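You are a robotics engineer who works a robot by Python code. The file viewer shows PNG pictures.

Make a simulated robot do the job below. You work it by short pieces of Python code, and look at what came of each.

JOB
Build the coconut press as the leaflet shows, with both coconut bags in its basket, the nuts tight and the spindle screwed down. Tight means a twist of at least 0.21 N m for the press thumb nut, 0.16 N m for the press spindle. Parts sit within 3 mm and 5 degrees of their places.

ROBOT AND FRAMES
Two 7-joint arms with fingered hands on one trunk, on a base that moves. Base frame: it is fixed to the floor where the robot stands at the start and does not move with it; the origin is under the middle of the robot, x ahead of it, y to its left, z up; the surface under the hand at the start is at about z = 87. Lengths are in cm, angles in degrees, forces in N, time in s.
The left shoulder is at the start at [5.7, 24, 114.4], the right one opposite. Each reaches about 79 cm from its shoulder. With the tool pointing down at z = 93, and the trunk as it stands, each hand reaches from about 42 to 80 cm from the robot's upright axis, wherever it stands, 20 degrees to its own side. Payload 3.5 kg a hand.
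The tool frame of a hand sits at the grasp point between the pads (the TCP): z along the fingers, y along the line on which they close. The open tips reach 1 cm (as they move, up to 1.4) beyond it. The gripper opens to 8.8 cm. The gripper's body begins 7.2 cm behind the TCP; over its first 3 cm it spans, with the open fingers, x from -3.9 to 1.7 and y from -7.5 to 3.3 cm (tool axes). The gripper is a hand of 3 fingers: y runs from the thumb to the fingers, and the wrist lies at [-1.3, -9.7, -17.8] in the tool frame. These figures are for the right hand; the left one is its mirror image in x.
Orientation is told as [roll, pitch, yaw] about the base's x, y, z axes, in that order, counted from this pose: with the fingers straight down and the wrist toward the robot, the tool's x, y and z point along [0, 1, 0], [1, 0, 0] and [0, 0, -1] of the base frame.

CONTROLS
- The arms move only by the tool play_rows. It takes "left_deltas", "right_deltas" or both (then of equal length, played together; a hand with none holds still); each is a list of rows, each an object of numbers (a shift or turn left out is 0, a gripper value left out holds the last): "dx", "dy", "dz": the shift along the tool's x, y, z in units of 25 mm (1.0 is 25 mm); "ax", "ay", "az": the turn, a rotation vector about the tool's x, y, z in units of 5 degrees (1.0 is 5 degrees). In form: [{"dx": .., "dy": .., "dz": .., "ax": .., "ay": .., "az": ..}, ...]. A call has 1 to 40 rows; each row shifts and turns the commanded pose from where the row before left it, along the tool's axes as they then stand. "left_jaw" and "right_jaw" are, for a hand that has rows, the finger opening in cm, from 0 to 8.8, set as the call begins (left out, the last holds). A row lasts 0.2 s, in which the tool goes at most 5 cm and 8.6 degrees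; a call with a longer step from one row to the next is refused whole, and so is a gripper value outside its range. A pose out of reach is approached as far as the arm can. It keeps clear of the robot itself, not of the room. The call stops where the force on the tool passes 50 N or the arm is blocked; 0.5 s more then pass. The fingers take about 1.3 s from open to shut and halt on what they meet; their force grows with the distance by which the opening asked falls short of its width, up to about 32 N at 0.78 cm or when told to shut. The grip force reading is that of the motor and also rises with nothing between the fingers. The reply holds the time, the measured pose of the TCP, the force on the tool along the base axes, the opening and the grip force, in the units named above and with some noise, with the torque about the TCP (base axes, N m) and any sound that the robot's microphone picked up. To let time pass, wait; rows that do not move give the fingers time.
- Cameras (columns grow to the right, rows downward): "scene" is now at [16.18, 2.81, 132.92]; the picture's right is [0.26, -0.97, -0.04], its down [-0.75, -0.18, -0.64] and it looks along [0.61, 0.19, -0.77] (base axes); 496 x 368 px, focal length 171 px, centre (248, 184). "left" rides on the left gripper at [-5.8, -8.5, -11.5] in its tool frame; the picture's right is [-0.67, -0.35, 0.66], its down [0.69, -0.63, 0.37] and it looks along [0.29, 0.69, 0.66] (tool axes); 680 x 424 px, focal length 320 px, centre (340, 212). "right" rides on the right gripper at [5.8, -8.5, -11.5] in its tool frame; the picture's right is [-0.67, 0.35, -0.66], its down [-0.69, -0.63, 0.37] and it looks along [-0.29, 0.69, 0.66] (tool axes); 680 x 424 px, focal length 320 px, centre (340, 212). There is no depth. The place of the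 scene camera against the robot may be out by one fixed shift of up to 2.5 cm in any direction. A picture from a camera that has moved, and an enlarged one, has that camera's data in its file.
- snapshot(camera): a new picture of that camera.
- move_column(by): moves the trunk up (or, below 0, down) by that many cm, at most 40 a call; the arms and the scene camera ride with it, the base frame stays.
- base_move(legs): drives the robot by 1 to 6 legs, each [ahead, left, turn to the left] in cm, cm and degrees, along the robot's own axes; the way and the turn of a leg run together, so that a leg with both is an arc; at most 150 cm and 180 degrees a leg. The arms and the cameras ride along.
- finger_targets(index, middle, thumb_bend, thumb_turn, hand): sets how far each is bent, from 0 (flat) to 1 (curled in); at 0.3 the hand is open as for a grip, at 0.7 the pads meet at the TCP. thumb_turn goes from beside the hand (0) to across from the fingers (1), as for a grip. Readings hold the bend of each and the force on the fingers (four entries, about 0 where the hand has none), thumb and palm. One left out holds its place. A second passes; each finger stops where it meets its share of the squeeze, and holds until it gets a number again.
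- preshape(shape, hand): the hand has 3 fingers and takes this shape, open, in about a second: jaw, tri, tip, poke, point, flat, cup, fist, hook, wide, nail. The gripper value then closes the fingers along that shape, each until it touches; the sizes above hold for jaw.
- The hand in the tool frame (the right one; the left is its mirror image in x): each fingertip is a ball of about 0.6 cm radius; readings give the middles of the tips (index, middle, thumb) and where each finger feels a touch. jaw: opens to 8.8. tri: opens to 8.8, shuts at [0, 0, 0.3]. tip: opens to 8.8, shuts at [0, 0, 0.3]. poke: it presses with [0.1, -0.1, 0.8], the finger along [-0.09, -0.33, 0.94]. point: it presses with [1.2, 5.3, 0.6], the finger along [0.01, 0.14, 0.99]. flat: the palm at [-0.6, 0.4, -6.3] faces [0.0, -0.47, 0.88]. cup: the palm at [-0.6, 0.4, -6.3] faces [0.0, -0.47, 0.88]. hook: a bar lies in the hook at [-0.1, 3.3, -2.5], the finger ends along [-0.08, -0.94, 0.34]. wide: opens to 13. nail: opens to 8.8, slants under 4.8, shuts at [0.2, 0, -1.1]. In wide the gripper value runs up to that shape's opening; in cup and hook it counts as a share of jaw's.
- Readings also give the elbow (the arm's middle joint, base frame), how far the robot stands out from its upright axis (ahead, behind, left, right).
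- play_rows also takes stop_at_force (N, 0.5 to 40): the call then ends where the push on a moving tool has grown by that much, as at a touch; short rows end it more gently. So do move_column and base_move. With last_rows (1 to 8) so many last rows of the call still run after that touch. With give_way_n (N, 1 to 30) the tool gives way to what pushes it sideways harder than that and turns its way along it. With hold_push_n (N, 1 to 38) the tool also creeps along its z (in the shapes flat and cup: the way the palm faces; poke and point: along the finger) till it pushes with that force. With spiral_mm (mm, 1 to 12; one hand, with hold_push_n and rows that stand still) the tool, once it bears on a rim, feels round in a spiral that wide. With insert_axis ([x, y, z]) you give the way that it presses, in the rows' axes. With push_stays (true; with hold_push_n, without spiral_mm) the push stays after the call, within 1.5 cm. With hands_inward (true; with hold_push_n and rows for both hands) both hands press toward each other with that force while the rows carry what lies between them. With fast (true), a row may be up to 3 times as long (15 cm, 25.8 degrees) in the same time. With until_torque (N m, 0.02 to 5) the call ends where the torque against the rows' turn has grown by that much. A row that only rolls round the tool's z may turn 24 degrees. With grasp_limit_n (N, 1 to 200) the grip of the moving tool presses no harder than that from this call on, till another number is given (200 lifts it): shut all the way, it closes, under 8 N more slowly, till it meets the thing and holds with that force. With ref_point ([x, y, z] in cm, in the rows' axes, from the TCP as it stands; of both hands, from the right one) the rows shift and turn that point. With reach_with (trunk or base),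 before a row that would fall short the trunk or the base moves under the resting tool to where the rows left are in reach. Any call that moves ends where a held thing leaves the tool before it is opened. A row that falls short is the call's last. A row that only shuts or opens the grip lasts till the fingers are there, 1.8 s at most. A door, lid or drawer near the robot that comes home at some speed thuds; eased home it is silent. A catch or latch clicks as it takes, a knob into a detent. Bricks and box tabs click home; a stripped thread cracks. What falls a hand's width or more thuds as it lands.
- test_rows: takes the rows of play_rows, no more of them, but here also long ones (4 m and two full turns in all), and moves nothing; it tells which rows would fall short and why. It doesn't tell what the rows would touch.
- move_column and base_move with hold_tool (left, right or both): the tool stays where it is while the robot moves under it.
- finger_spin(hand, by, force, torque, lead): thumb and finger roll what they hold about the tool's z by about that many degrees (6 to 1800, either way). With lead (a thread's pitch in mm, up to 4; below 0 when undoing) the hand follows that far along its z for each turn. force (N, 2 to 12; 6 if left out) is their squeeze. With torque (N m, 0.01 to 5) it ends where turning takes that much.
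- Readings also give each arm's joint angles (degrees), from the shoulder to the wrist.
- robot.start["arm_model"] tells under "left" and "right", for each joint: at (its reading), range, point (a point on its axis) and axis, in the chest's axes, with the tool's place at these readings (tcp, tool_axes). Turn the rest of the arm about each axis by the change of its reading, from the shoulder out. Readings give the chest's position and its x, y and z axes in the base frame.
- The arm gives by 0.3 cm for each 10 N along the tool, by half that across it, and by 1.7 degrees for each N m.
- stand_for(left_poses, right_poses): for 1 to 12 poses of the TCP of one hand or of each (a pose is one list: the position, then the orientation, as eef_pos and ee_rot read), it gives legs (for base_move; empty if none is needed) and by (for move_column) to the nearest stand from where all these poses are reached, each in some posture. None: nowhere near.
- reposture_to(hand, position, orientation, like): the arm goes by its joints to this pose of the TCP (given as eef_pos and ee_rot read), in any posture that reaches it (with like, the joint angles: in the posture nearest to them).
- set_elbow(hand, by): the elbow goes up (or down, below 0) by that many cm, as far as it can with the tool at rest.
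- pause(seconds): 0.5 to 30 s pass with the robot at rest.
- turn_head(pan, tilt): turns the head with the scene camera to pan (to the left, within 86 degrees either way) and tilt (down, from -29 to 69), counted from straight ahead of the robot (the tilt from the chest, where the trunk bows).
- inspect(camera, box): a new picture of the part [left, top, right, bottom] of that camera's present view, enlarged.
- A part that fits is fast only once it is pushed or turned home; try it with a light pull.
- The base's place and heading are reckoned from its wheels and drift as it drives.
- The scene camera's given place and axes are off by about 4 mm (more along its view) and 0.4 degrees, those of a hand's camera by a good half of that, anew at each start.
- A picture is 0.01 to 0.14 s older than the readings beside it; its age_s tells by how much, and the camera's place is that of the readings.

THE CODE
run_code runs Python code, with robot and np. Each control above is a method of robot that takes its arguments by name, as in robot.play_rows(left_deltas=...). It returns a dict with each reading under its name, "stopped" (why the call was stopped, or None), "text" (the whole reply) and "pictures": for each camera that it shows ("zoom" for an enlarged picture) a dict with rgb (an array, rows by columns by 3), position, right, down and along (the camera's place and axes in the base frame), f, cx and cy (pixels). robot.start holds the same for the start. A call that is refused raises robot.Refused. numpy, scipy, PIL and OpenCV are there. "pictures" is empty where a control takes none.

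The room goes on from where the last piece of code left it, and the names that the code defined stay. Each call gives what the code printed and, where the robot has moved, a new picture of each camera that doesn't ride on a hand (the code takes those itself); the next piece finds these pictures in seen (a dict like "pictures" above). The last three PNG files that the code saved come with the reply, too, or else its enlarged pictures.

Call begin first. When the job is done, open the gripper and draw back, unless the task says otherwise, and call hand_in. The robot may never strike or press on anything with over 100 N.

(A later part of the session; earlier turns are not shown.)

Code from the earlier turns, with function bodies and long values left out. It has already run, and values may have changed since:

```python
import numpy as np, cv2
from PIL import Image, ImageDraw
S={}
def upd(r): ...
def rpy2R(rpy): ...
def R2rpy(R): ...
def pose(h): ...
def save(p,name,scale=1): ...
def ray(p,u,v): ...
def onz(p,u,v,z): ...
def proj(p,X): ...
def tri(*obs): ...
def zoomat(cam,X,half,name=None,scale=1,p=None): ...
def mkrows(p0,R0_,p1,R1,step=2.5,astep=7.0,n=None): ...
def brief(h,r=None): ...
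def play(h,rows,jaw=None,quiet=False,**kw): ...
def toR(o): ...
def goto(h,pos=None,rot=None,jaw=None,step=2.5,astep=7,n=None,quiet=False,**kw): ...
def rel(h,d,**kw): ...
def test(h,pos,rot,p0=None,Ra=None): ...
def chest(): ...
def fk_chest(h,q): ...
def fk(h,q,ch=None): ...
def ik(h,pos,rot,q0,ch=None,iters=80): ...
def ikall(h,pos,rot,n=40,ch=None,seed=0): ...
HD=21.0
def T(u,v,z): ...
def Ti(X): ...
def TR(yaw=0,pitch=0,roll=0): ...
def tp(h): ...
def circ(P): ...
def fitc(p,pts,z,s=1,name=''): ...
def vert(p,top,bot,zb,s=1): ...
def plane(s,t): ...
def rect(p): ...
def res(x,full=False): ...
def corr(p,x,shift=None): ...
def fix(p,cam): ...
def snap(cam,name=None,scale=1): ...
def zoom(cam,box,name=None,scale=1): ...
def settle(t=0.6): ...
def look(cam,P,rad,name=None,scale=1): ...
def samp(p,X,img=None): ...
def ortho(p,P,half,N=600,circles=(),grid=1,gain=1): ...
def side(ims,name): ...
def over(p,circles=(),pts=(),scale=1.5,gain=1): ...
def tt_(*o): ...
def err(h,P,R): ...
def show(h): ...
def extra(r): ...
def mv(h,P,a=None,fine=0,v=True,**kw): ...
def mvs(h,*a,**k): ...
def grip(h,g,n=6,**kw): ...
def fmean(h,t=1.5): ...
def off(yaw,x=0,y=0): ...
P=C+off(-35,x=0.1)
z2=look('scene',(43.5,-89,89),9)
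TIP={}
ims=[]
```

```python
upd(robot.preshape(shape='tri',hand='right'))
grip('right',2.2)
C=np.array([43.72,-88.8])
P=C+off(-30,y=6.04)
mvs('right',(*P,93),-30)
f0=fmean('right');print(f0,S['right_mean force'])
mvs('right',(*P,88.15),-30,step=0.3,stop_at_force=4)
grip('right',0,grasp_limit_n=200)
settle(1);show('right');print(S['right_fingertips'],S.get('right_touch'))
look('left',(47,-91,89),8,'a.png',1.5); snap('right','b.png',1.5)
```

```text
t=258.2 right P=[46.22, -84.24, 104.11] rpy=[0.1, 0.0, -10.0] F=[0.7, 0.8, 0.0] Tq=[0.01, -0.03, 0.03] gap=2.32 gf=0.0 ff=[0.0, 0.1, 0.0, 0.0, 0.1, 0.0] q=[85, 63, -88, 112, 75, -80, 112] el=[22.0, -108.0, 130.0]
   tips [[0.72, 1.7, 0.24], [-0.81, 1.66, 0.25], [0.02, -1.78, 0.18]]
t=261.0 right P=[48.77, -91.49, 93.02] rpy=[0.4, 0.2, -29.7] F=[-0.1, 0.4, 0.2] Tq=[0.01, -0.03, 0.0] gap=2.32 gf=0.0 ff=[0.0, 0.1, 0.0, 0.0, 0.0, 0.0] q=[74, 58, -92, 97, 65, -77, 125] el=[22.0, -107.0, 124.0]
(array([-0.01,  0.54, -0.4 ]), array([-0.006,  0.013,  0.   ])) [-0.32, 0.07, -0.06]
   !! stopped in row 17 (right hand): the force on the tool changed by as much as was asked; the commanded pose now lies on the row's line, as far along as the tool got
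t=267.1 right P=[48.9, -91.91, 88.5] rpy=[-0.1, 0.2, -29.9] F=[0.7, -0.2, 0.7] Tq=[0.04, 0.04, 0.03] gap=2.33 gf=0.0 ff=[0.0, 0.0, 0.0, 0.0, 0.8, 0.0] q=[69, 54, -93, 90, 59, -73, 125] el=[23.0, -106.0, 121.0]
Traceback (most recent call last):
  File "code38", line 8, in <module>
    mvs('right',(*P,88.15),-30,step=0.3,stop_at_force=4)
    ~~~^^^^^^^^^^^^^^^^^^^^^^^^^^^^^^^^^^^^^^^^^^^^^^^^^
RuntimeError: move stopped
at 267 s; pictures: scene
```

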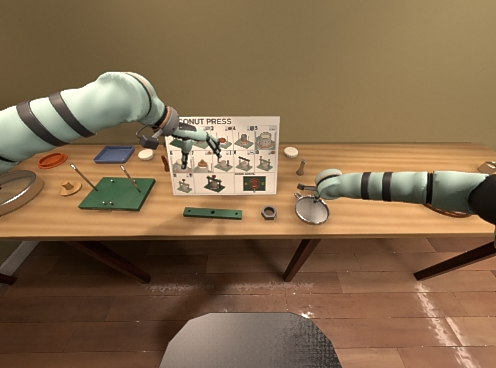

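```python
settle(1);print(S['right_fingertips'],S.get('right_touch'),S['right_finger forces'],S['right_mean force'],tp('right'))
look('left',(47,-91,89),6,'a.png',1.5); snap('right','b.png',1.5)
```

```text
[[0.72, 1.7, 0.24], [-0.81, 1.66, 0.25], [0.02, -1.78, 0.18]] [None, None, [0.25, -1.94, 1.02]] [0.1, 0.1, 0.0, 0.0, 1.1, 0.0] [0.11, 0.12, 0.9] (array([ 48.99, -91.92,  88.41]), array([ -0.1,   0.2, -29.9]))
at 268 s; pictures: scene, a.png, b.png
```

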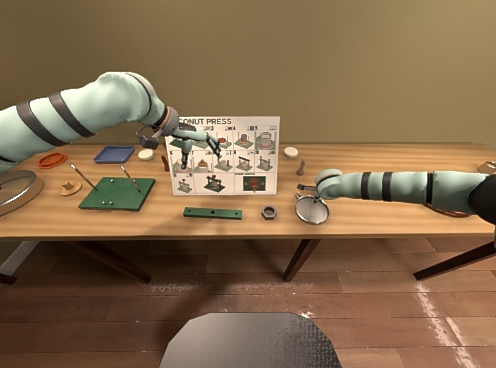

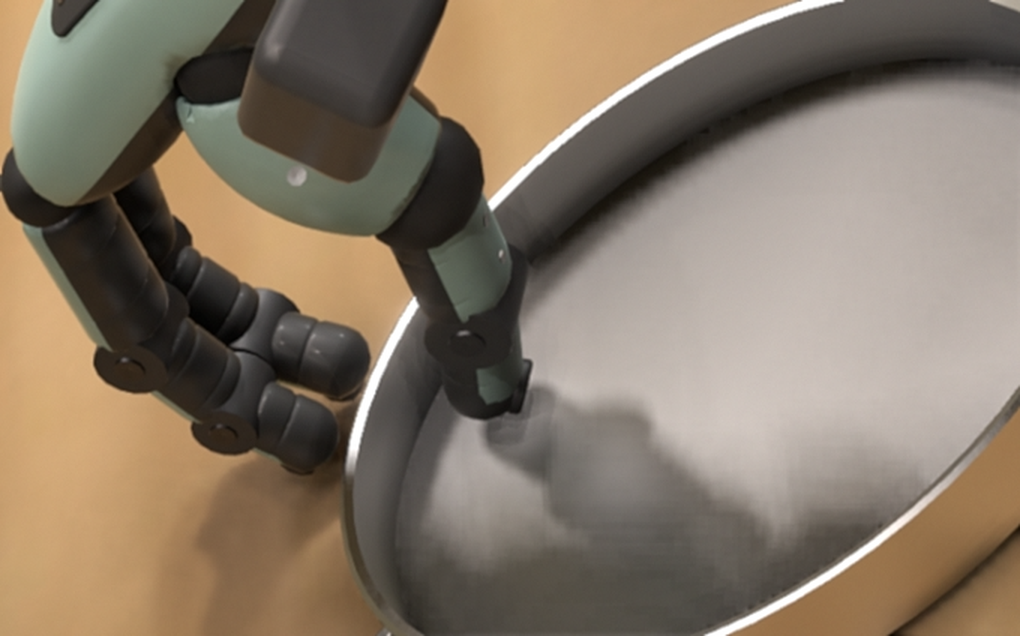

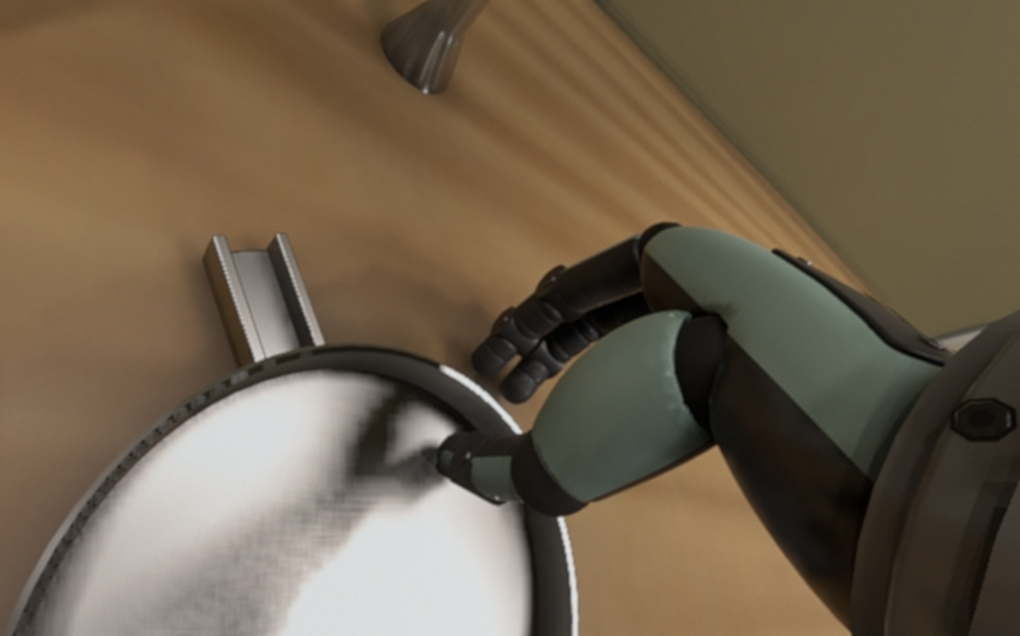

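```python
play('right',[dict(dz=-0.04)],quiet=True)
grip('right',0,grasp_limit_n=200)
settle(1);show('right');print(S['right_fingertips'],S.get('right_touch'))
mvs('right',(*P,90.5),-30,step=0.3)
settle(1.5);print(S['right_fingertips'],S.get('right_touch'),S['right_finger forces'],S['right_mean force'],S['right_ft_torque'])
look('left',(45,-90,89),8,'a.png',1.5); snap('right','b.png',1.5)
```

```text
t=270.7 right P=[49.0, -91.93, 88.39] rpy=[-0.1, 0.1, -29.9] F=[1.0, 0.1, -0.3] Tq=[-0.03, -0.06, -0.09] gap=0.0 gf=32.2 ff=[15.8, 13.6, 0.0, 0.0, 29.1, 0.1] q=[69, 54, -93, 90, 59, -73, 125] el=[23.0, -106.0, 121.0]
   tips [[0.71, 0.37, 0.34], [-0.74, 0.47, 0.28], [0.1, -0.38, 0.19]]
t=271.7 right P=[49.01, -91.93, 88.39] rpy=[-0.1, 0.1, -29.9] F=[-0.1, 0.8, -0.4] Tq=[-0.03, -0.07, -0.02] gap=0.0 gf=32.0 ff=[15.7, 13.4, 0.0, 0.1, 29.1, 0.0] q=[69, 54, -93, 90, 59, -73, 125] el=[23.0, -106.0, 121.0]
[[0.71, 0.37, 0.34], [-0.74, 0.47, 0.28], [0.1, -0.38, 0.19]] [[0.68, 0.11, 0.31], [-0.74, 0.04, 0.17], [0.06, 0.04, 0.24]]
t=274.3 right P=[49.05, -91.74, 90.54] rpy=[-0.1, 0.0, -30.5] F=[0.6, 0.3, -2.1] Tq=[-0.09, -0.08, 0.02] gap=0.0 gf=32.1 ff=[15.0, 15.8, 0.0, 0.1, 30.7, 0.0] q=[71, 56, -92, 93, 62, -76, 126] el=[23.0, -106.0, 122.0]
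[[0.64, 0.32, 0.3], [-0.74, 0.47, 0.28], [0.1, -0.38, 0.19]] [[0.68, 0.13, 0.36], [-0.59, 0.06, 0.55], [-0.04, -0.11, 0.02]] [15.1, 15.7, 0.0, 0.1, 30.7, 0.1] [0.13, 0.05, -2.48] [-0.05, -0.16, -0.02]
at 276 s; pictures: scene, a.png, b.png
```

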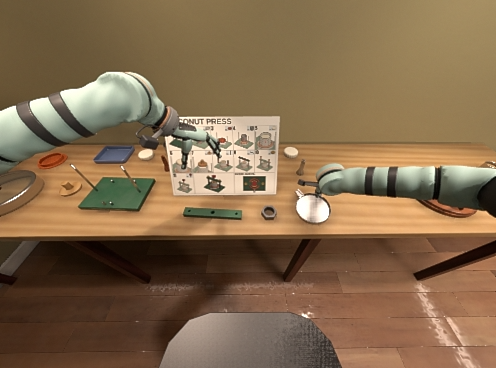

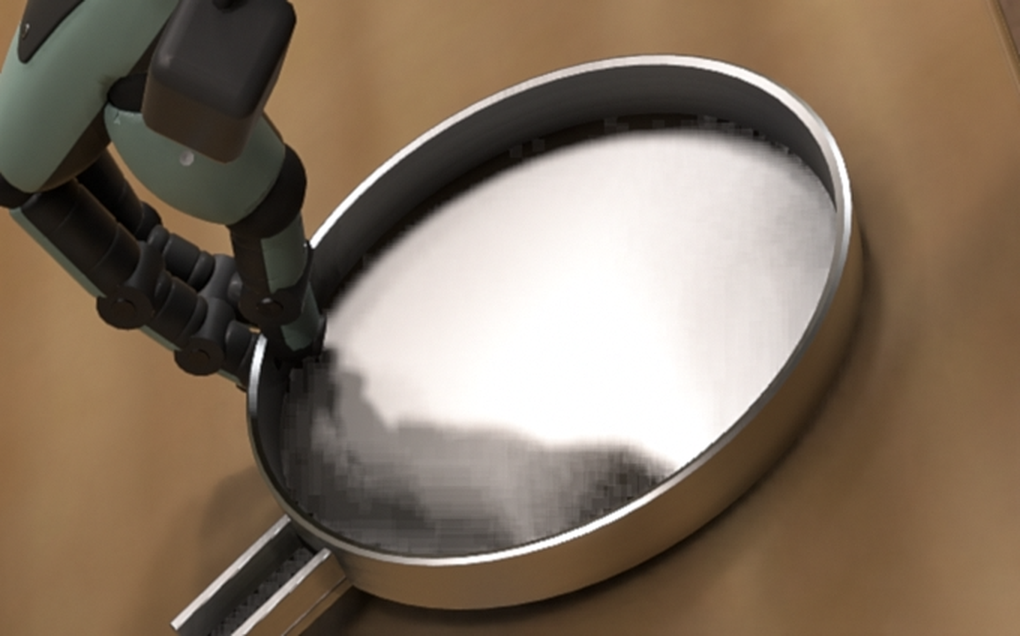

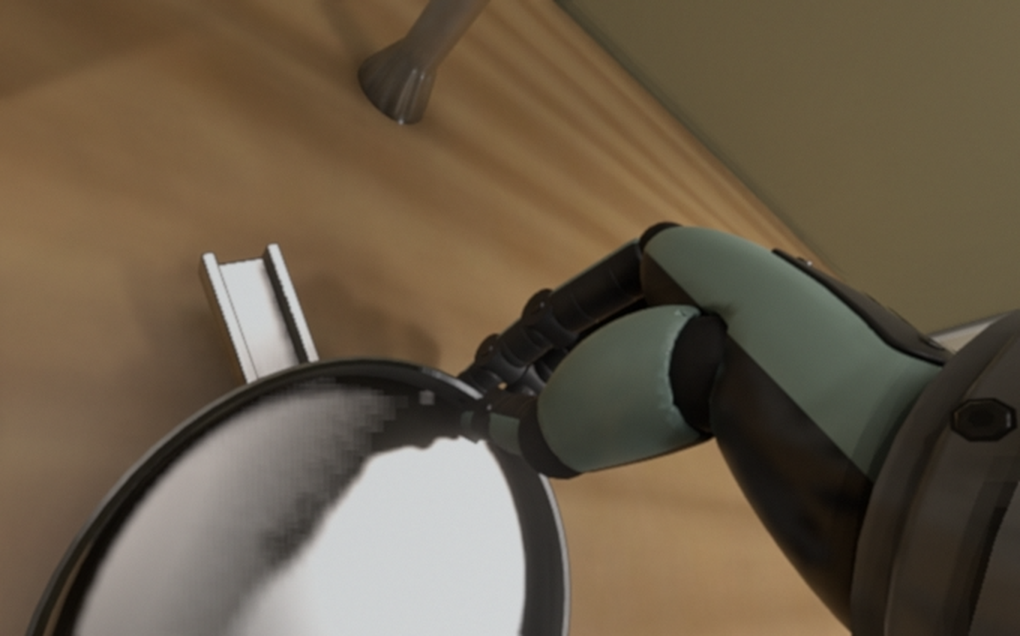

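```python
def ld(h,t=1.5):
    settle(t); print('meanF',Ti(S[h+'_mean force']).round(2),'Tq',Ti(S[h+'_ft_torque']).round(2),'ff',S[h+'_finger forces'],'touch',S.get(h+'_touch'))
mvs('right',(*P,91.5),-30,step=0.3); ld('right')
mvs('right',(*P,92.5),-30,step=0.3); ld('right')
za=look('left',(45,-90,90),8,'a.png',1.5); zb=look('scene',(45,-89,90),8,'b.png',2)
```

```text
t=277.3 right P=[48.9, -91.9, 91.28] rpy=[-0.1, -0.3, -29.9] F=[-0.2, 0.2, -2.5] Tq=[-0.11, -0.11, 0.02] gap=0.0 gf=32.0 ff=[15.1, 15.7, 0.0, 0.1, 30.8, 0.0] q=[71, 57, -92, 95, 62, -77, 125] el=[22.0, -107.0, 123.0]
meanF [ 0.13  0.03 -2.14] Tq [-0.1  -0.12 -0.04] ff [15.0, 15.7, 0.0, 0.0, 30.7, 0.1] touch [[0.73, 0.05, 0.4], [-0.56, 0.09, 0.47], [0.07, -0.17, 0.04]]
t=280.8 right P=[48.99, -91.89, 92.62] rpy=[-0.1, 0.2, -29.8] F=[0.8, -0.3, -2.9] Tq=[-0.08, -0.09, 0.01] gap=0.0 gf=31.9 ff=[14.9, 15.6, 0.0, 0.0, 30.8, 0.0] q=[72, 58, -91, 96, 64, -77, 124] el=[22.0, -107.0, 124.0]
meanF [ 0.07 -0.16 -2.36] Tq [-0.08 -0.09 -0.01] ff [14.4, 15.3, 0.1, 0.0, 30.4, 0.1] touch [[0.53, -0.09, 0.33], [-0.57, 0.09, 0.64], [-0.02, -0.22, 0.1]]
at 282 s; pictures: scene, a.png, b.png
```

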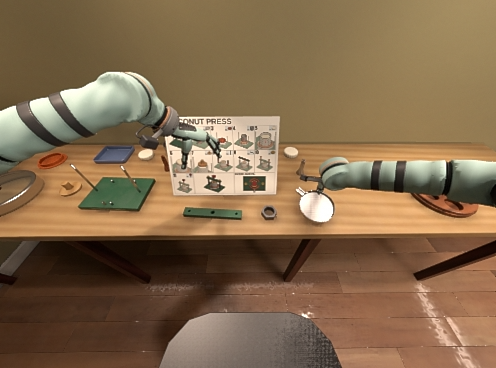

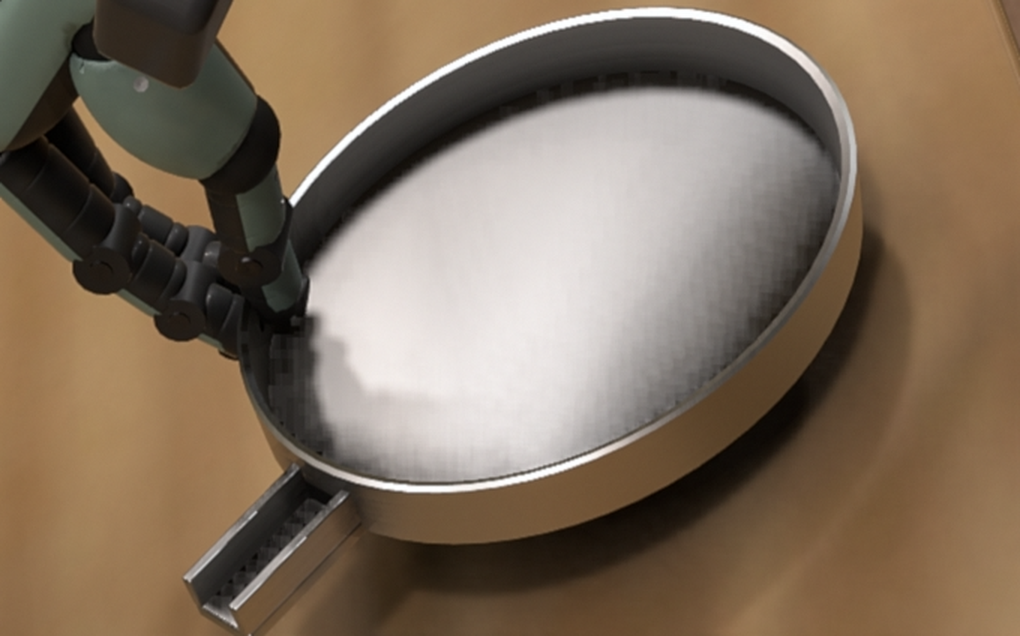

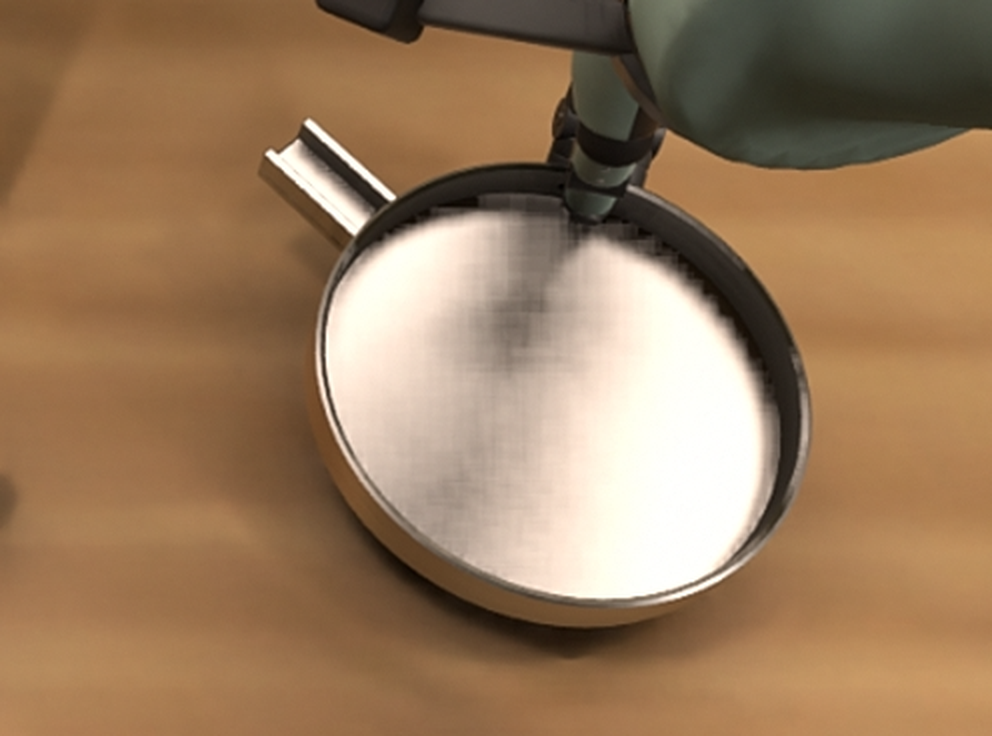

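```python
src7=r'''
from scipy.optimize import least_squares
def fit3(obs,c0,r,fitr=False,tilt=True,n0=(0,0)):
    "obs: list of (pic,scale,[(u,v)..]); circle in table frame"
    def un(x):
        n=np.array([x[3],x[4],1.]) if tilt else np.array([0,0,1.]); return x[:3],n/np.linalg.norm(n),(x[5] if fitr else r)
    def res(x):
        c,n,rr=un(x);out=[]
        for p,s,pts in obs:
            for u,v in pts:
                o,d=ray(p,u/s,v/s);o=Ti(o);d=Ti(d);X=o+d*((c-o)@n)/(d@n);out.append(np.linalg.norm(X-c)-rr)
        return np.r_[out,1e-3*(x[3:5]-np.array(n0)),1e-3*(x[5]-r)]
    s=least_squares(res,np.r_[c0,n0,r]);c,n,rr=un(s.x)
    print('c',c.round(2),'n',n.round(3),'tilt',round(float(np.degrees(np.arccos(n[2]))),1),'dia',round(2*rr,2),'maxres',np.abs(s.fun).max().round(3))
    return c,n,rr
'''
open('/workdir/lib.py','a').write(src7); exec(src7)
fit3([(za,1.5,[(400,103),(500,46),(660,12),(800,60),(850,170),(780,325),(620,445),(430,487),(300,460),(310,185)]),(zb,2,[(400,197),(500,166),(700,228),(805,400),(740,560),(600,602),(420,540),(320,350)])],(44,-89,91),6.05,fitr=True)
p1=snap('right');settle(5);p2=snap('right')
side([p1,p2],'a.png');ld('right')
```

```text
c [ 43.29 -89.75  91.17] n [-0.222  0.062  0.973] tilt 13.3 dia 12.24 maxres 0.136
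meanF [ 0.   -0.02 -2.55] Tq [-0.07 -0.12 -0.04] ff [13.4, 16.2, 0.0, 0.0, 29.4, 0.1] touch [[0.54, 0.02, 0.4], [-0.58, 0.16, 0.6], [0.02, -0.1, 0.11]]
at 289 s; pictures: scene, a.png
```

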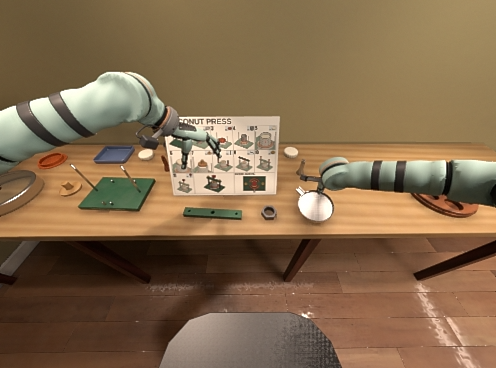

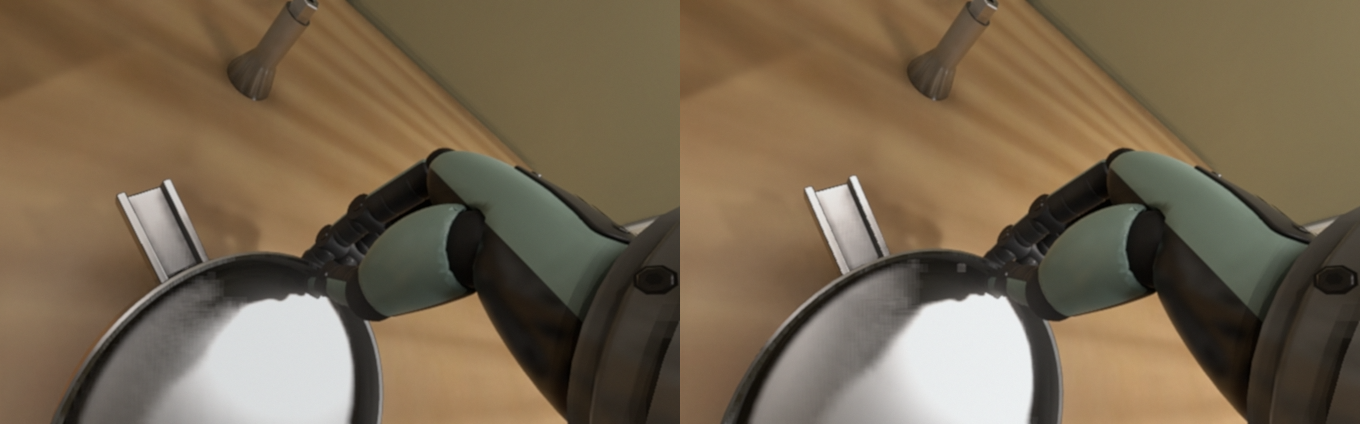

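```python
src8=r'''
def path(h,poses,**kw):
    "poses: list of (P table frame, R); one row each, from the measured pose"
    p0,Ra=pose(h);rows=[]
    for P,R in poses:
        rows+=mkrows(p0,Ra,T(*P),R,4.5,8);p0,Ra=T(*P),R
    for i in range(0,len(rows),40):
        r=play(h,rows[i:i+40],quiet=True,**kw);extra(r)
        if r['stopped']: break
    settle(0.5);show(h);return r
def off(yaw,x=0,y=0):
    a=np.radians(yaw); return np.array([np.cos(a),np.sin(a)])*y+np.array([-np.sin(a),np.cos(a)])*x
'''
open('/workdir/lib.py','a').write(src8); exec(src8)
mvs('right',(*P,89.2),-30,step=0.4)
ps=[((*(C+np.array([0.5,-2])*i/20+off(-30+5*i,y=6.04)),89.2),TR(-30+5*i)) for i in range(1,21)]
p0,Ra=pose('right');rows=[]
for Pp,R in ps: rows+=mkrows(p0,Ra,T(*Pp),R,4.5,8);p0,Ra=T(*Pp),R
t=robot.test_rows(right_deltas=rows);print(t['text'])
if 'short' not in t['text']:
    path('right',ps);ld('right',0.5)
look('scene',(45,-89,88),12,'b.png',2)
```

```text
t=291.4 right P=[48.81, -91.65, 89.32] rpy=[0.3, 0.0, -30.0] F=[0.7, -1.0, -1.6] Tq=[-0.0, -0.03, 0.0] gap=0.0 gf=31.8 ff=[14.6, 14.5, 0.0, 0.0, 28.8, 0.0] q=[69, 55, -91, 92, 60, -75, 125] el=[22.0, -106.0, 122.0]
every row is in reach
right fingertips at the last pose, as now bent (base frame): [[73.2, -62.7, 88.8], [74.6, -62.6, 88.9], [73.8, -63.4, 88.9]]
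t=296.4 right P=[46.36, -85.07, 89.11] rpy=[0.1, 0.0, 69.7] F=[0.9, 0.6, -0.9] Tq=[0.06, -0.01, -0.02] gap=0.0 gf=31.8 ff=[16.1, 11.2, 0.0, 0.0, 27.3, 0.0] q=[96, 42, -144, 76, 26, 32, 52] el=[27.0, -99.0, 130.0]
meanF [ 0.02  0.03 -1.56] Tq [ 0.09 -0.01  0.02] ff [16.0, 11.2, 0.0, 0.0, 27.4, 0.0] touch [[0.68, -0.04, 0.3], [-0.92, 0.0, 0.22], [0.0, -0.06, 0.1]]
at 297 s; pictures: scene, b.png
```

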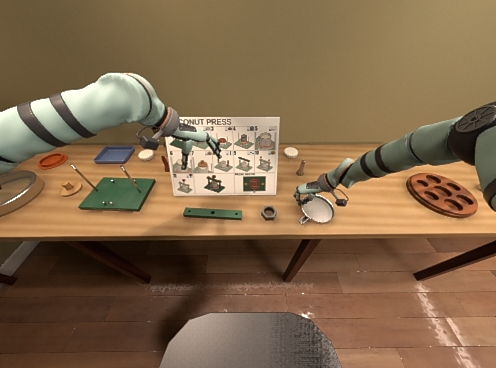

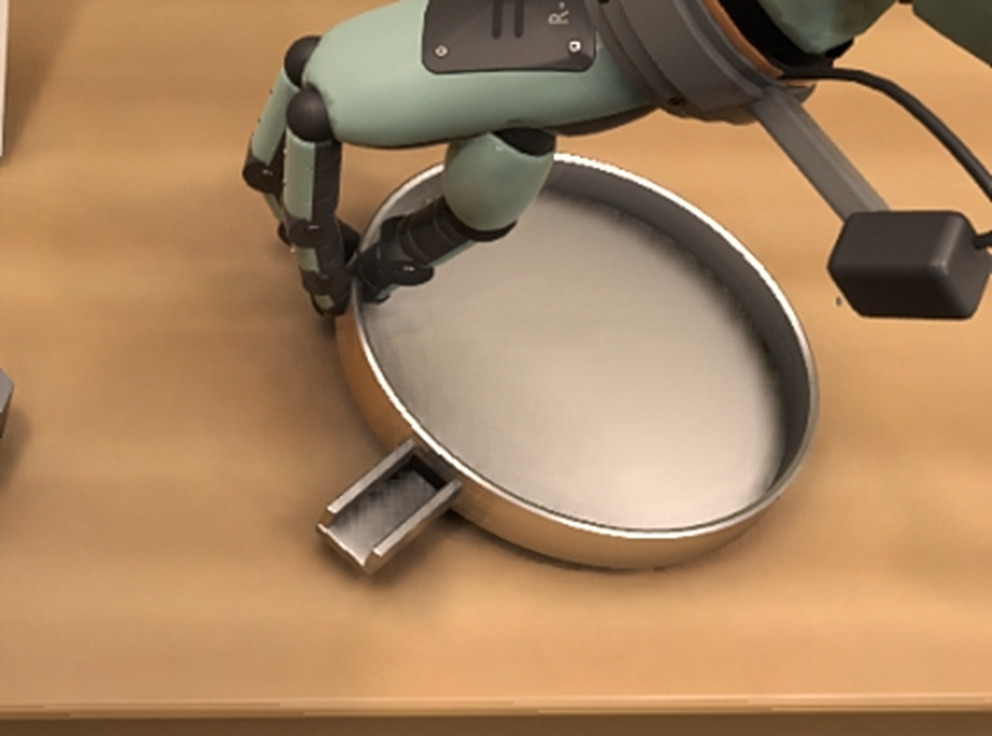

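```python
Pn=tp('right')[0]
mv('right',(Pn[0],Pn[1],88.45),70,step=0.2,stop_at_force=4)
grip('right',2.2)
mvs('right',(Pn[0],Pn[1],96),70)
mvs('right',(47,-99,106),20)
z1=look('right',(44,-91,88.6),9); z2=look('scene',(44,-91,88.6),9)
side([ortho(z1,(44,-91,88.6),10),ortho(z2,(44,-91,88.6),10)],'a.png')
```

```text
t=298.6 right P=[46.4, -85.1, 88.37] rpy=[-0.1, -0.1, 70.2] F=[-0.2, -0.2, -1.7] Tq=[-0.02, -0.0, -0.03] gap=0.0 gf=32.1 ff=[16.2, 11.4, 0.1, 0.0, 27.1, 0.0] q=[93, 44, -140, 75, 20, 31, 55] el=[27.0, -100.0, 129.0]
t=300.9 right P=[46.41, -85.09, 88.42] rpy=[-0.1, -0.1, 70.2] F=[-0.7, -1.3, -1.1] Tq=[0.04, -0.06, 0.01] gap=2.2 gf=0.0 ff=[0.1, 0.0, 0.1, 0.1, 0.0, 0.0] q=[93, 44, -140, 75, 20, 31, 55] el=[27.0, -99.0, 129.0]
   tips [[0.74, 1.73, 0.3], [-0.78, 1.62, 0.28], [0.01, -1.79, 0.29]]
t=302.8 right P=[46.4, -85.15, 96.01] rpy=[0.2, 0.1, 70.2] F=[-1.2, 0.5, 1.1] Tq=[-0.02, 0.01, -0.01] gap=2.2 gf=0.1 ff=[0.1, 0.0, 0.0, 0.0, 0.0, 0.1] q=[103, 52, -137, 84, 2, 31, 73] el=[25.0, -102.0, 134.0]
t=305.5 right P=[46.89, -99.26, 105.99] rpy=[0.1, -0.2, 20.0] F=[-0.9, -0.2, -0.7] Tq=[-0.02, -0.0, -0.01] gap=2.2 gf=0.1 ff=[0.0, 0.0, 0.0, 0.1, 0.0, 0.1] q=[122, 74, -148, 99, -56, 13, 171] el=[16.0, -109.0, 142.0]
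at 305 s; pictures: scene, a.png
```

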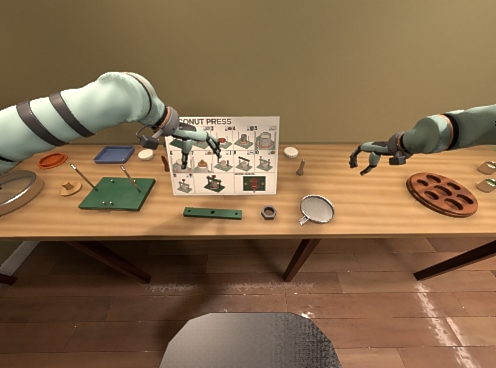

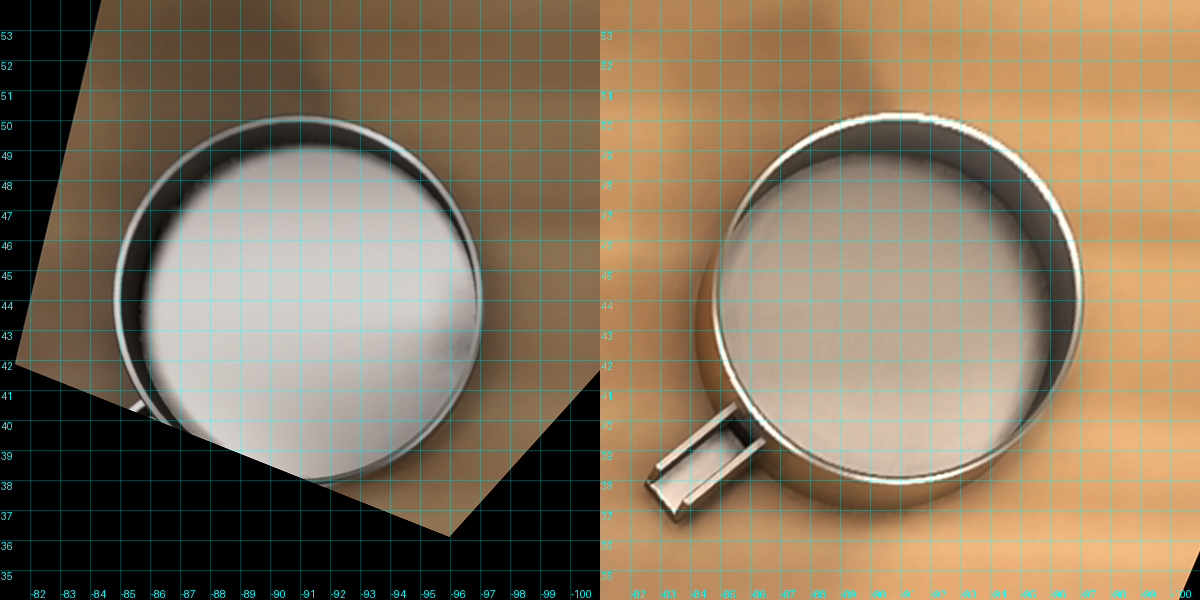

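```python
src9=r'''
def repo(h,P,a,like=None,elbow=None):
    R=TR(*np.atleast_1d(a))
    if like is None:
        o=[x for x in ikall(h,T(*P),R,n=30) if x[1][5]<0 and x[1][4]>-20 and x[1][1]>10]
        like=o[0][1] if elbow is None else min([x for x in o if x[0]>12],key=lambda x:abs(x[2][2]-elbow))[1]
    r=upd(robot.reposture_to(hand=h,position=T(*P).tolist(),orientation=R2rpy(R).tolist(),like=list(map(float,like))));extra(r);settle(0.5);show(h)
def drive(a,l,t=0,**kw):
    r=upd(robot.base_move(legs=[[a,l,t]],**kw));extra(r);settle(0.6);x=S['robot x, y, heading'];print('robot u,v,hd',Ti([x[0],x[1],0])[:2].round(2),round(x[2]-HD,2),'stop',r['stopped'])
def tt_(*o):
    X,e=tri(*[(p,u/s,v/s) for p,u,v,s in o]); return Ti(X).round(2),e
def vert(p,top,bot,zb,s=1):
    B=onz(p,bot[0]/s,bot[1]/s,zb); o,d=ray(p,top[0]/s,top[1]/s)
    t=((B-o)[:2]@d[:2])/(d[:2]@d[:2]); X=o+t*d
    return Ti(B).round(2),round(X[2]-zb,2)
'''
open('/workdir/lib.py','a').write(src9); exec(src9)
mvs('left',(42,-36,122),-10)
mvs('right',(45,-101,112),20)
repo('right',(44,-101,112),-10)
drive(2,14)
mvs('left',(50,0,114),(-25,0,0))
za=look('left',(53,-11,95),13,'a.png',1.5); zb=look('scene',(53,-11,94),14,'b.png',2)
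```

```text
t=308.1 left P=[42.22, -35.85, 122.1] rpy=[-0.1, -0.2, -10.2] F=[0.5, 0.8, 0.7] Tq=[0.04, 0.01, 0.05] gap=8.77 gf=0.0 ff=[0.0, 0.0, 0.1, 0.0, 0.1, 0.0] q=[82, 90, -59, 115, 110, -81, 63] el=[11.0, -14.0, 135.0]
t=309.6 right P=[44.95, -100.77, 112.08] rpy=[-0.4, 0.1, 20.1] F=[0.5, 0.0, -0.1] Tq=[0.02, 0.02, 0.0] gap=2.2 gf=0.0 ff=[0.1, 0.0, 0.0, 0.1, 0.1, 0.0] q=[132, 82, -148, 102, -66, 26, 171] el=[11.0, -111.0, 143.0]
t=313.1 right P=[44.07, -101.04, 112.03] rpy=[-0.1, -0.1, -10.3] F=[0.8, 0.8, -0.4] Tq=[-0.02, 0.01, -0.01] gap=2.2 gf=0.1 ff=[0.0, 0.0, 0.1, 0.0, 0.1, 0.0] q=[41, 77, -24, 112, 89, -95, 78] el=[11.0, -116.0, 123.0]
robot u,v,hd [ -2.53 -50.37] -0.5 stop None
t=319.2 left P=[49.93, -0.12, 113.86] rpy=[-0.1, -0.3, -24.9] F=[1.1, -0.7, 0.3] Tq=[0.0, -0.02, -0.01] gap=8.77 gf=0.0 ff=[0.0, 0.0, 0.0, 0.0, 0.0, 0.0] q=[62, 88, -54, 69, 135, -71, -13] el=[13.0, 1.0, 130.0]
at 319 s; pictures: scene, a.png, b.png
```

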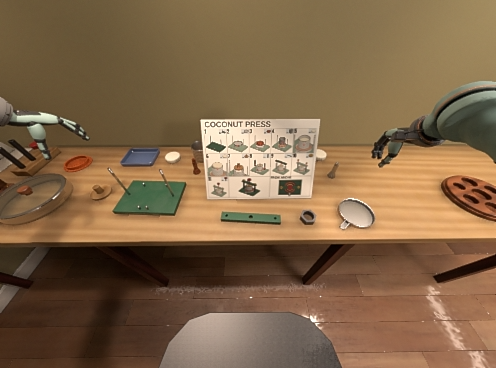

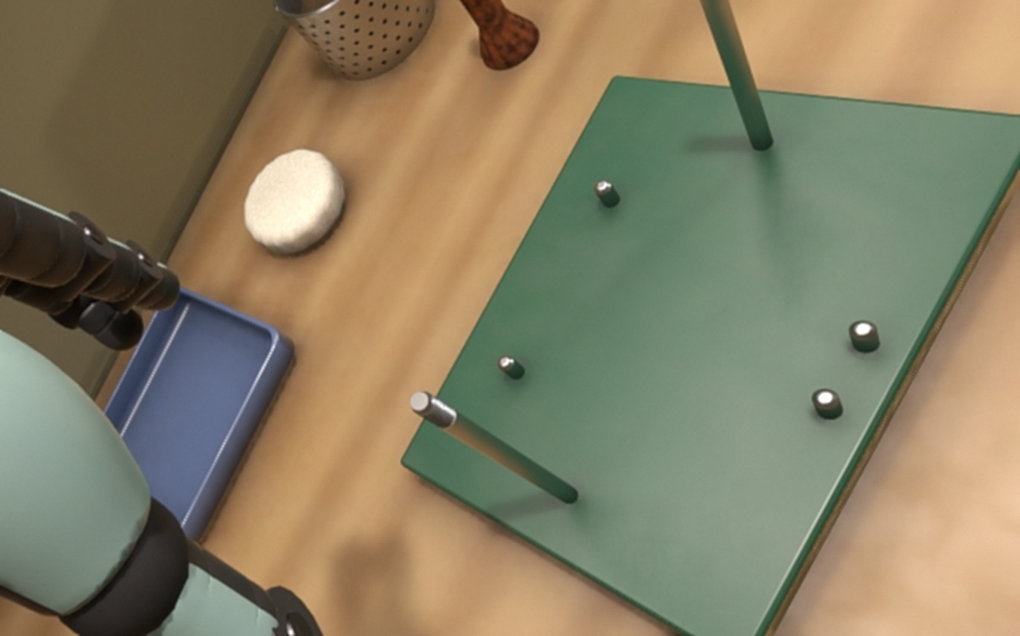

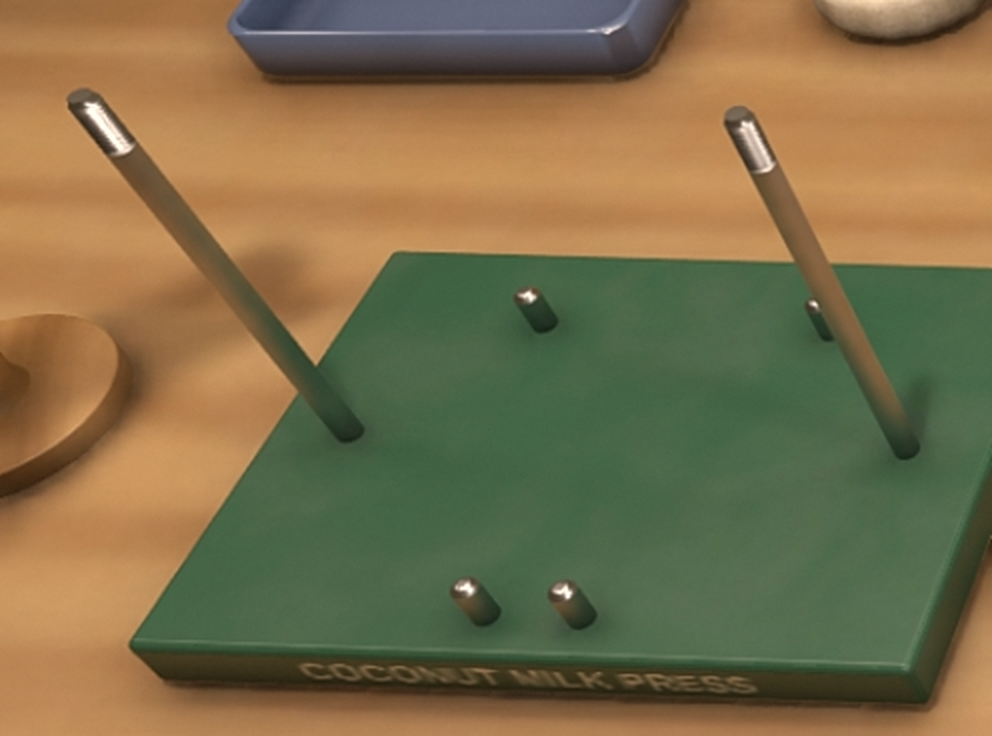

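```python
print('rodL top',tt_((za,420,402,1.5),(zb,81,96,2)))
print('BL corner',tt_((za,403,461,1.5),(zb,395,252,2)))
print('pinFL top',tt_((za,824,398,1.5),(zb,463,585,2)),'pinFR',tt_((za,863,330,1.5),(zb,561,588,2)),'pinBL',tt_((za,505,362,1.5),(zb,526,294,2)))
for n,uv in dict(rodL=(568,494),rodR=(762,141),pBL=(516,371),pBR=(609,198),pFL=(829,407),pFR=(866,340),BL=(403,461),BR=(615,76)).items(): print(n,Ti(onz(za,uv[0]/1.5,uv[1]/1.5,88.6)).round(2))
for n,uv in dict(rodL=(348,431),rodR=(905,449),pBL=(543,322),pFL=(485,614),pFR=(580,618),FL=(130,643),FR=(912,670)).items(): print(n,Ti(onz(zb,uv[0]/2,uv[1]/2,88.6)).round(2))
print(vert(zb,(736,113),(905,449),88.6,2),vert(zb,(81,96),(348,431),88.6,2))
mvs('left',(46,-8,116),(0,0,0))
mvs('right',(47,-99,106),20)
z1=look('right',(44,-91,88.6),9); z2=look('scene',(44,-91,88.6),9)
side([ortho(z1,(44,-91,88.6),10),ortho(z2,(44,-91,88.6),10)],'a.png')
```

```text
rodL top (array([ 52.54,  -3.48, 103.22]), [0.05, 0.05])
BL corner (array([60.41, -1.35, 89.02]), [0.06, 0.06])
pinFL top (array([ 45.67, -10.55,  90.57]), [0.04, 0.04]) pinFR (array([ 45.52, -13.4 ,  90.56]), [0.06, 0.06]) pinBL (array([57.11, -7.74, 90.5 ]), [0.03, 0.03])
rodL [52.71 -3.47 88.6 ]
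rodR [ 51.94 -21.38  88.6 ]
pBL [57.34 -7.81 88.6 ]
pBR [ 57.02 -17.49  88.6 ]
pFL [ 45.75 -10.74  88.6 ]
pFR [ 45.61 -13.65  88.6 ]
BL [60.6  -1.32 88.6 ]
BR [ 59.62 -24.16  88.6 ]
rodL [53.04 -2.95 88.6 ]
rodR [ 52.18 -20.74  88.6 ]
pBL [57.64 -7.26 88.6 ]
pFL [ 46.05 -10.15  88.6 ]
pFR [ 45.88 -13.    88.6 ]
FL [45.12 -0.24 88.6 ]
FR [ 44.   -23.27  88.6 ]
(array([ 52.18, -20.74,  88.6 ]), np.float64(14.27)) (array([53.04, -2.95, 88.6 ]), np.float64(14.2))
t=321.0 left P=[46.16, -8.34, 116.31] rpy=[0.1, 0.1, -0.2] F=[0.1, -0.9, 0.7] Tq=[-0.03, -0.01, 0.0] gap=8.77 gf=0.0 ff=[0.1, 0.0, 0.0, 0.0, 0.1, 0.0] q=[67, 99, -59, 103, 106, -66, 45] el=[9.0, 2.0, 134.0]
t=323.3 right P=[47.17, -98.98, 105.94] rpy=[0.2, 0.0, 19.7] F=[-0.6, 0.6, -0.6] Tq=[0.02, -0.02, -0.04] gap=2.2 gf=0.0 ff=[0.1, 0.1, 0.0, 0.0, 0.1, 0.0] q=[27, 74, -10, 83, 107, -77, 4] el=[10.0, -102.0, 119.0]
at 323 s; pictures: scene, a.png
```

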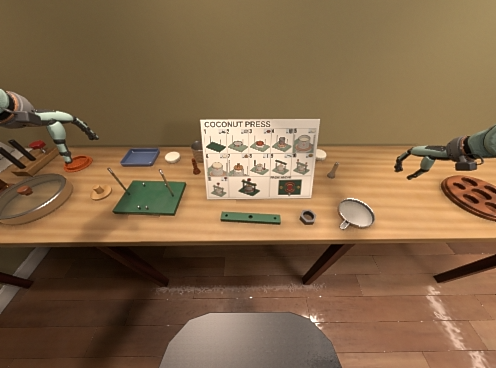

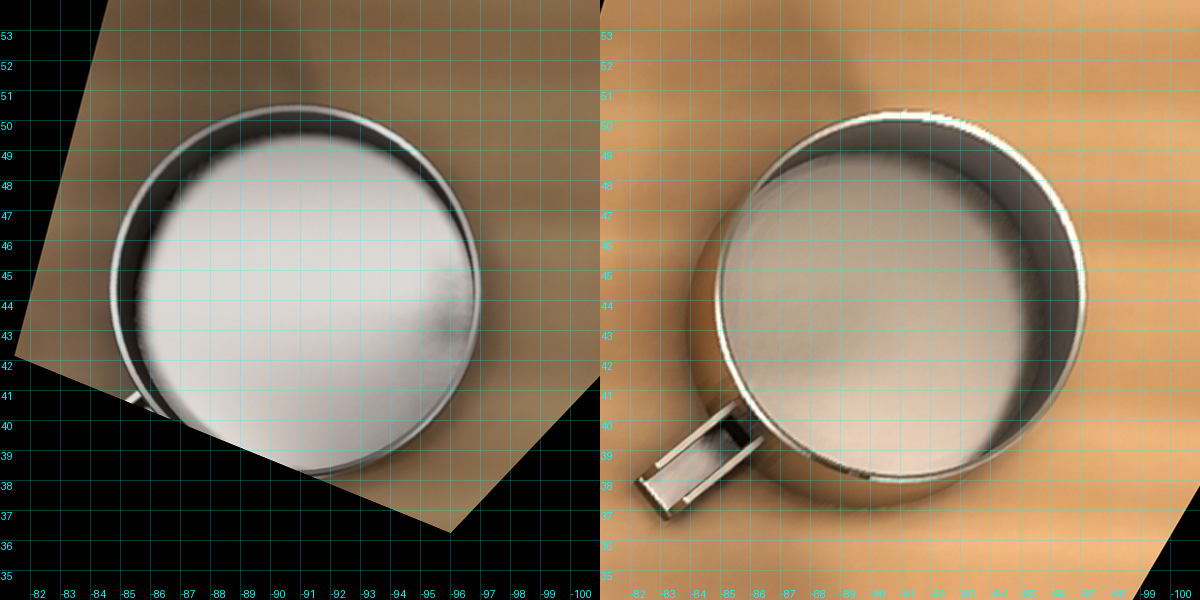

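```python
C=np.array([44.27,-90.9]);P=C+off(-51,y=6.04)
mvs('right',(*P,97),-51)
mv('right',(*P,88.3),-51,step=0.3,stop_at_force=3.5)
print(S.get('right_touch'))
snap('right','a.png',1.5)
```

```text
t=326.3 right P=[47.93, -95.69, 96.99] rpy=[-0.1, -0.2, -50.4] F=[-0.2, 0.2, 0.9] Tq=[-0.01, -0.02, 0.02] gap=2.2 gf=0.1 ff=[0.1, 0.1, 0.0, 0.1, 0.0, 0.1] q=[31, 61, -26, 94, 63, -103, 108] el=[14.0, -99.0, 114.0]
t=332.9 right P=[48.04, -95.51, 88.52] rpy=[-0.1, 0.0, -51.4] F=[-0.0, -0.1, 1.0] Tq=[0.02, 0.03, -0.01] gap=2.2 gf=0.0 ff=[0.1, 0.1, 0.0, 0.0, 2.2, 0.0] q=[29, 54, -31, 85, 50, -91, 106] el=[13.0, -97.0, 110.0]
[None, None, [0.38, -2.12, 0.98]]
at 333 s; pictures: scene, a.png
```

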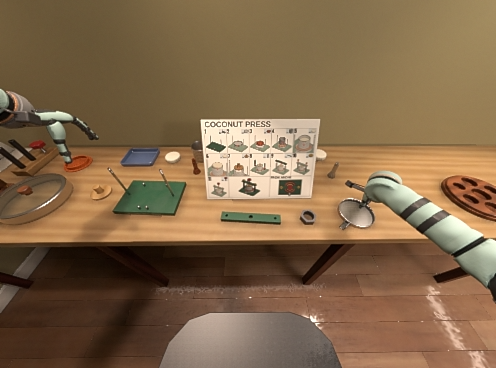

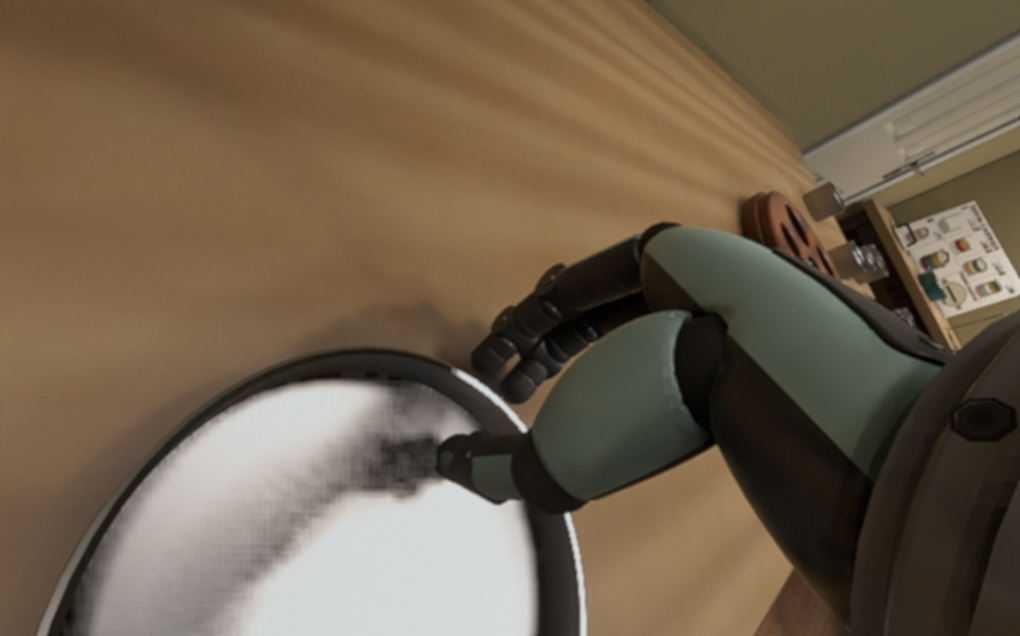

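```python
play('right',[dict(dz=-0.04)],quiet=True)
grip('right',0,n=3)
mvs('right',(*P,95),-51,step=0.6)
ld('right',0.6)
pA=snap('right','a.png',1.5); look('scene',(45,-91,93),9,'b.png',2)
test('right',T(50,-64,111),TR(-3))
```

```text
t=335.3 right P=[47.96, -95.51, 88.43] rpy=[-0.2, -0.2, -51.4] F=[-0.3, 0.1, -0.4] Tq=[-0.08, -0.04, 0.01] gap=0.01 gf=32.5 ff=[14.8, 16.0, 0.1, 0.0, 30.7, 0.0] q=[28, 54, -31, 85, 50, -91, 106] el=[13.0, -97.0, 110.0]
   tips [[0.73, 0.29, 0.33], [-0.72, 0.31, 0.25], [0.03, -0.55, 0.22]]
t=338.4 right P=[48.19, -95.58, 95.09] rpy=[0.1, 0.4, -50.8] F=[-0.8, 0.2, -2.8] Tq=[-0.09, -0.09, 0.03] gap=0.01 gf=32.1 ff=[13.9, 16.9, 0.0, 0.1, 31.1, 0.0] q=[30, 58, -26, 92, 60, -101, 107] el=[14.0, -98.0, 112.0]
meanF [-0.06  0.14 -2.22] Tq [-0.1  -0.09  0.  ] ff [13.6, 17.1, 0.0, 0.1, 30.9, 0.1] touch [[0.71, -0.15, 0.34], [-0.47, 0.0, 0.63], [-0.03, -0.41, 0.06]]
every row is in reach
right fingertips at the last pose, as now bent (base frame): [[69.6, -41.1, 110.7], [70.1, -42.5, 110.7], [68.9, -42.1, 110.8]]
at 339 s; pictures: scene, a.png, b.png
```

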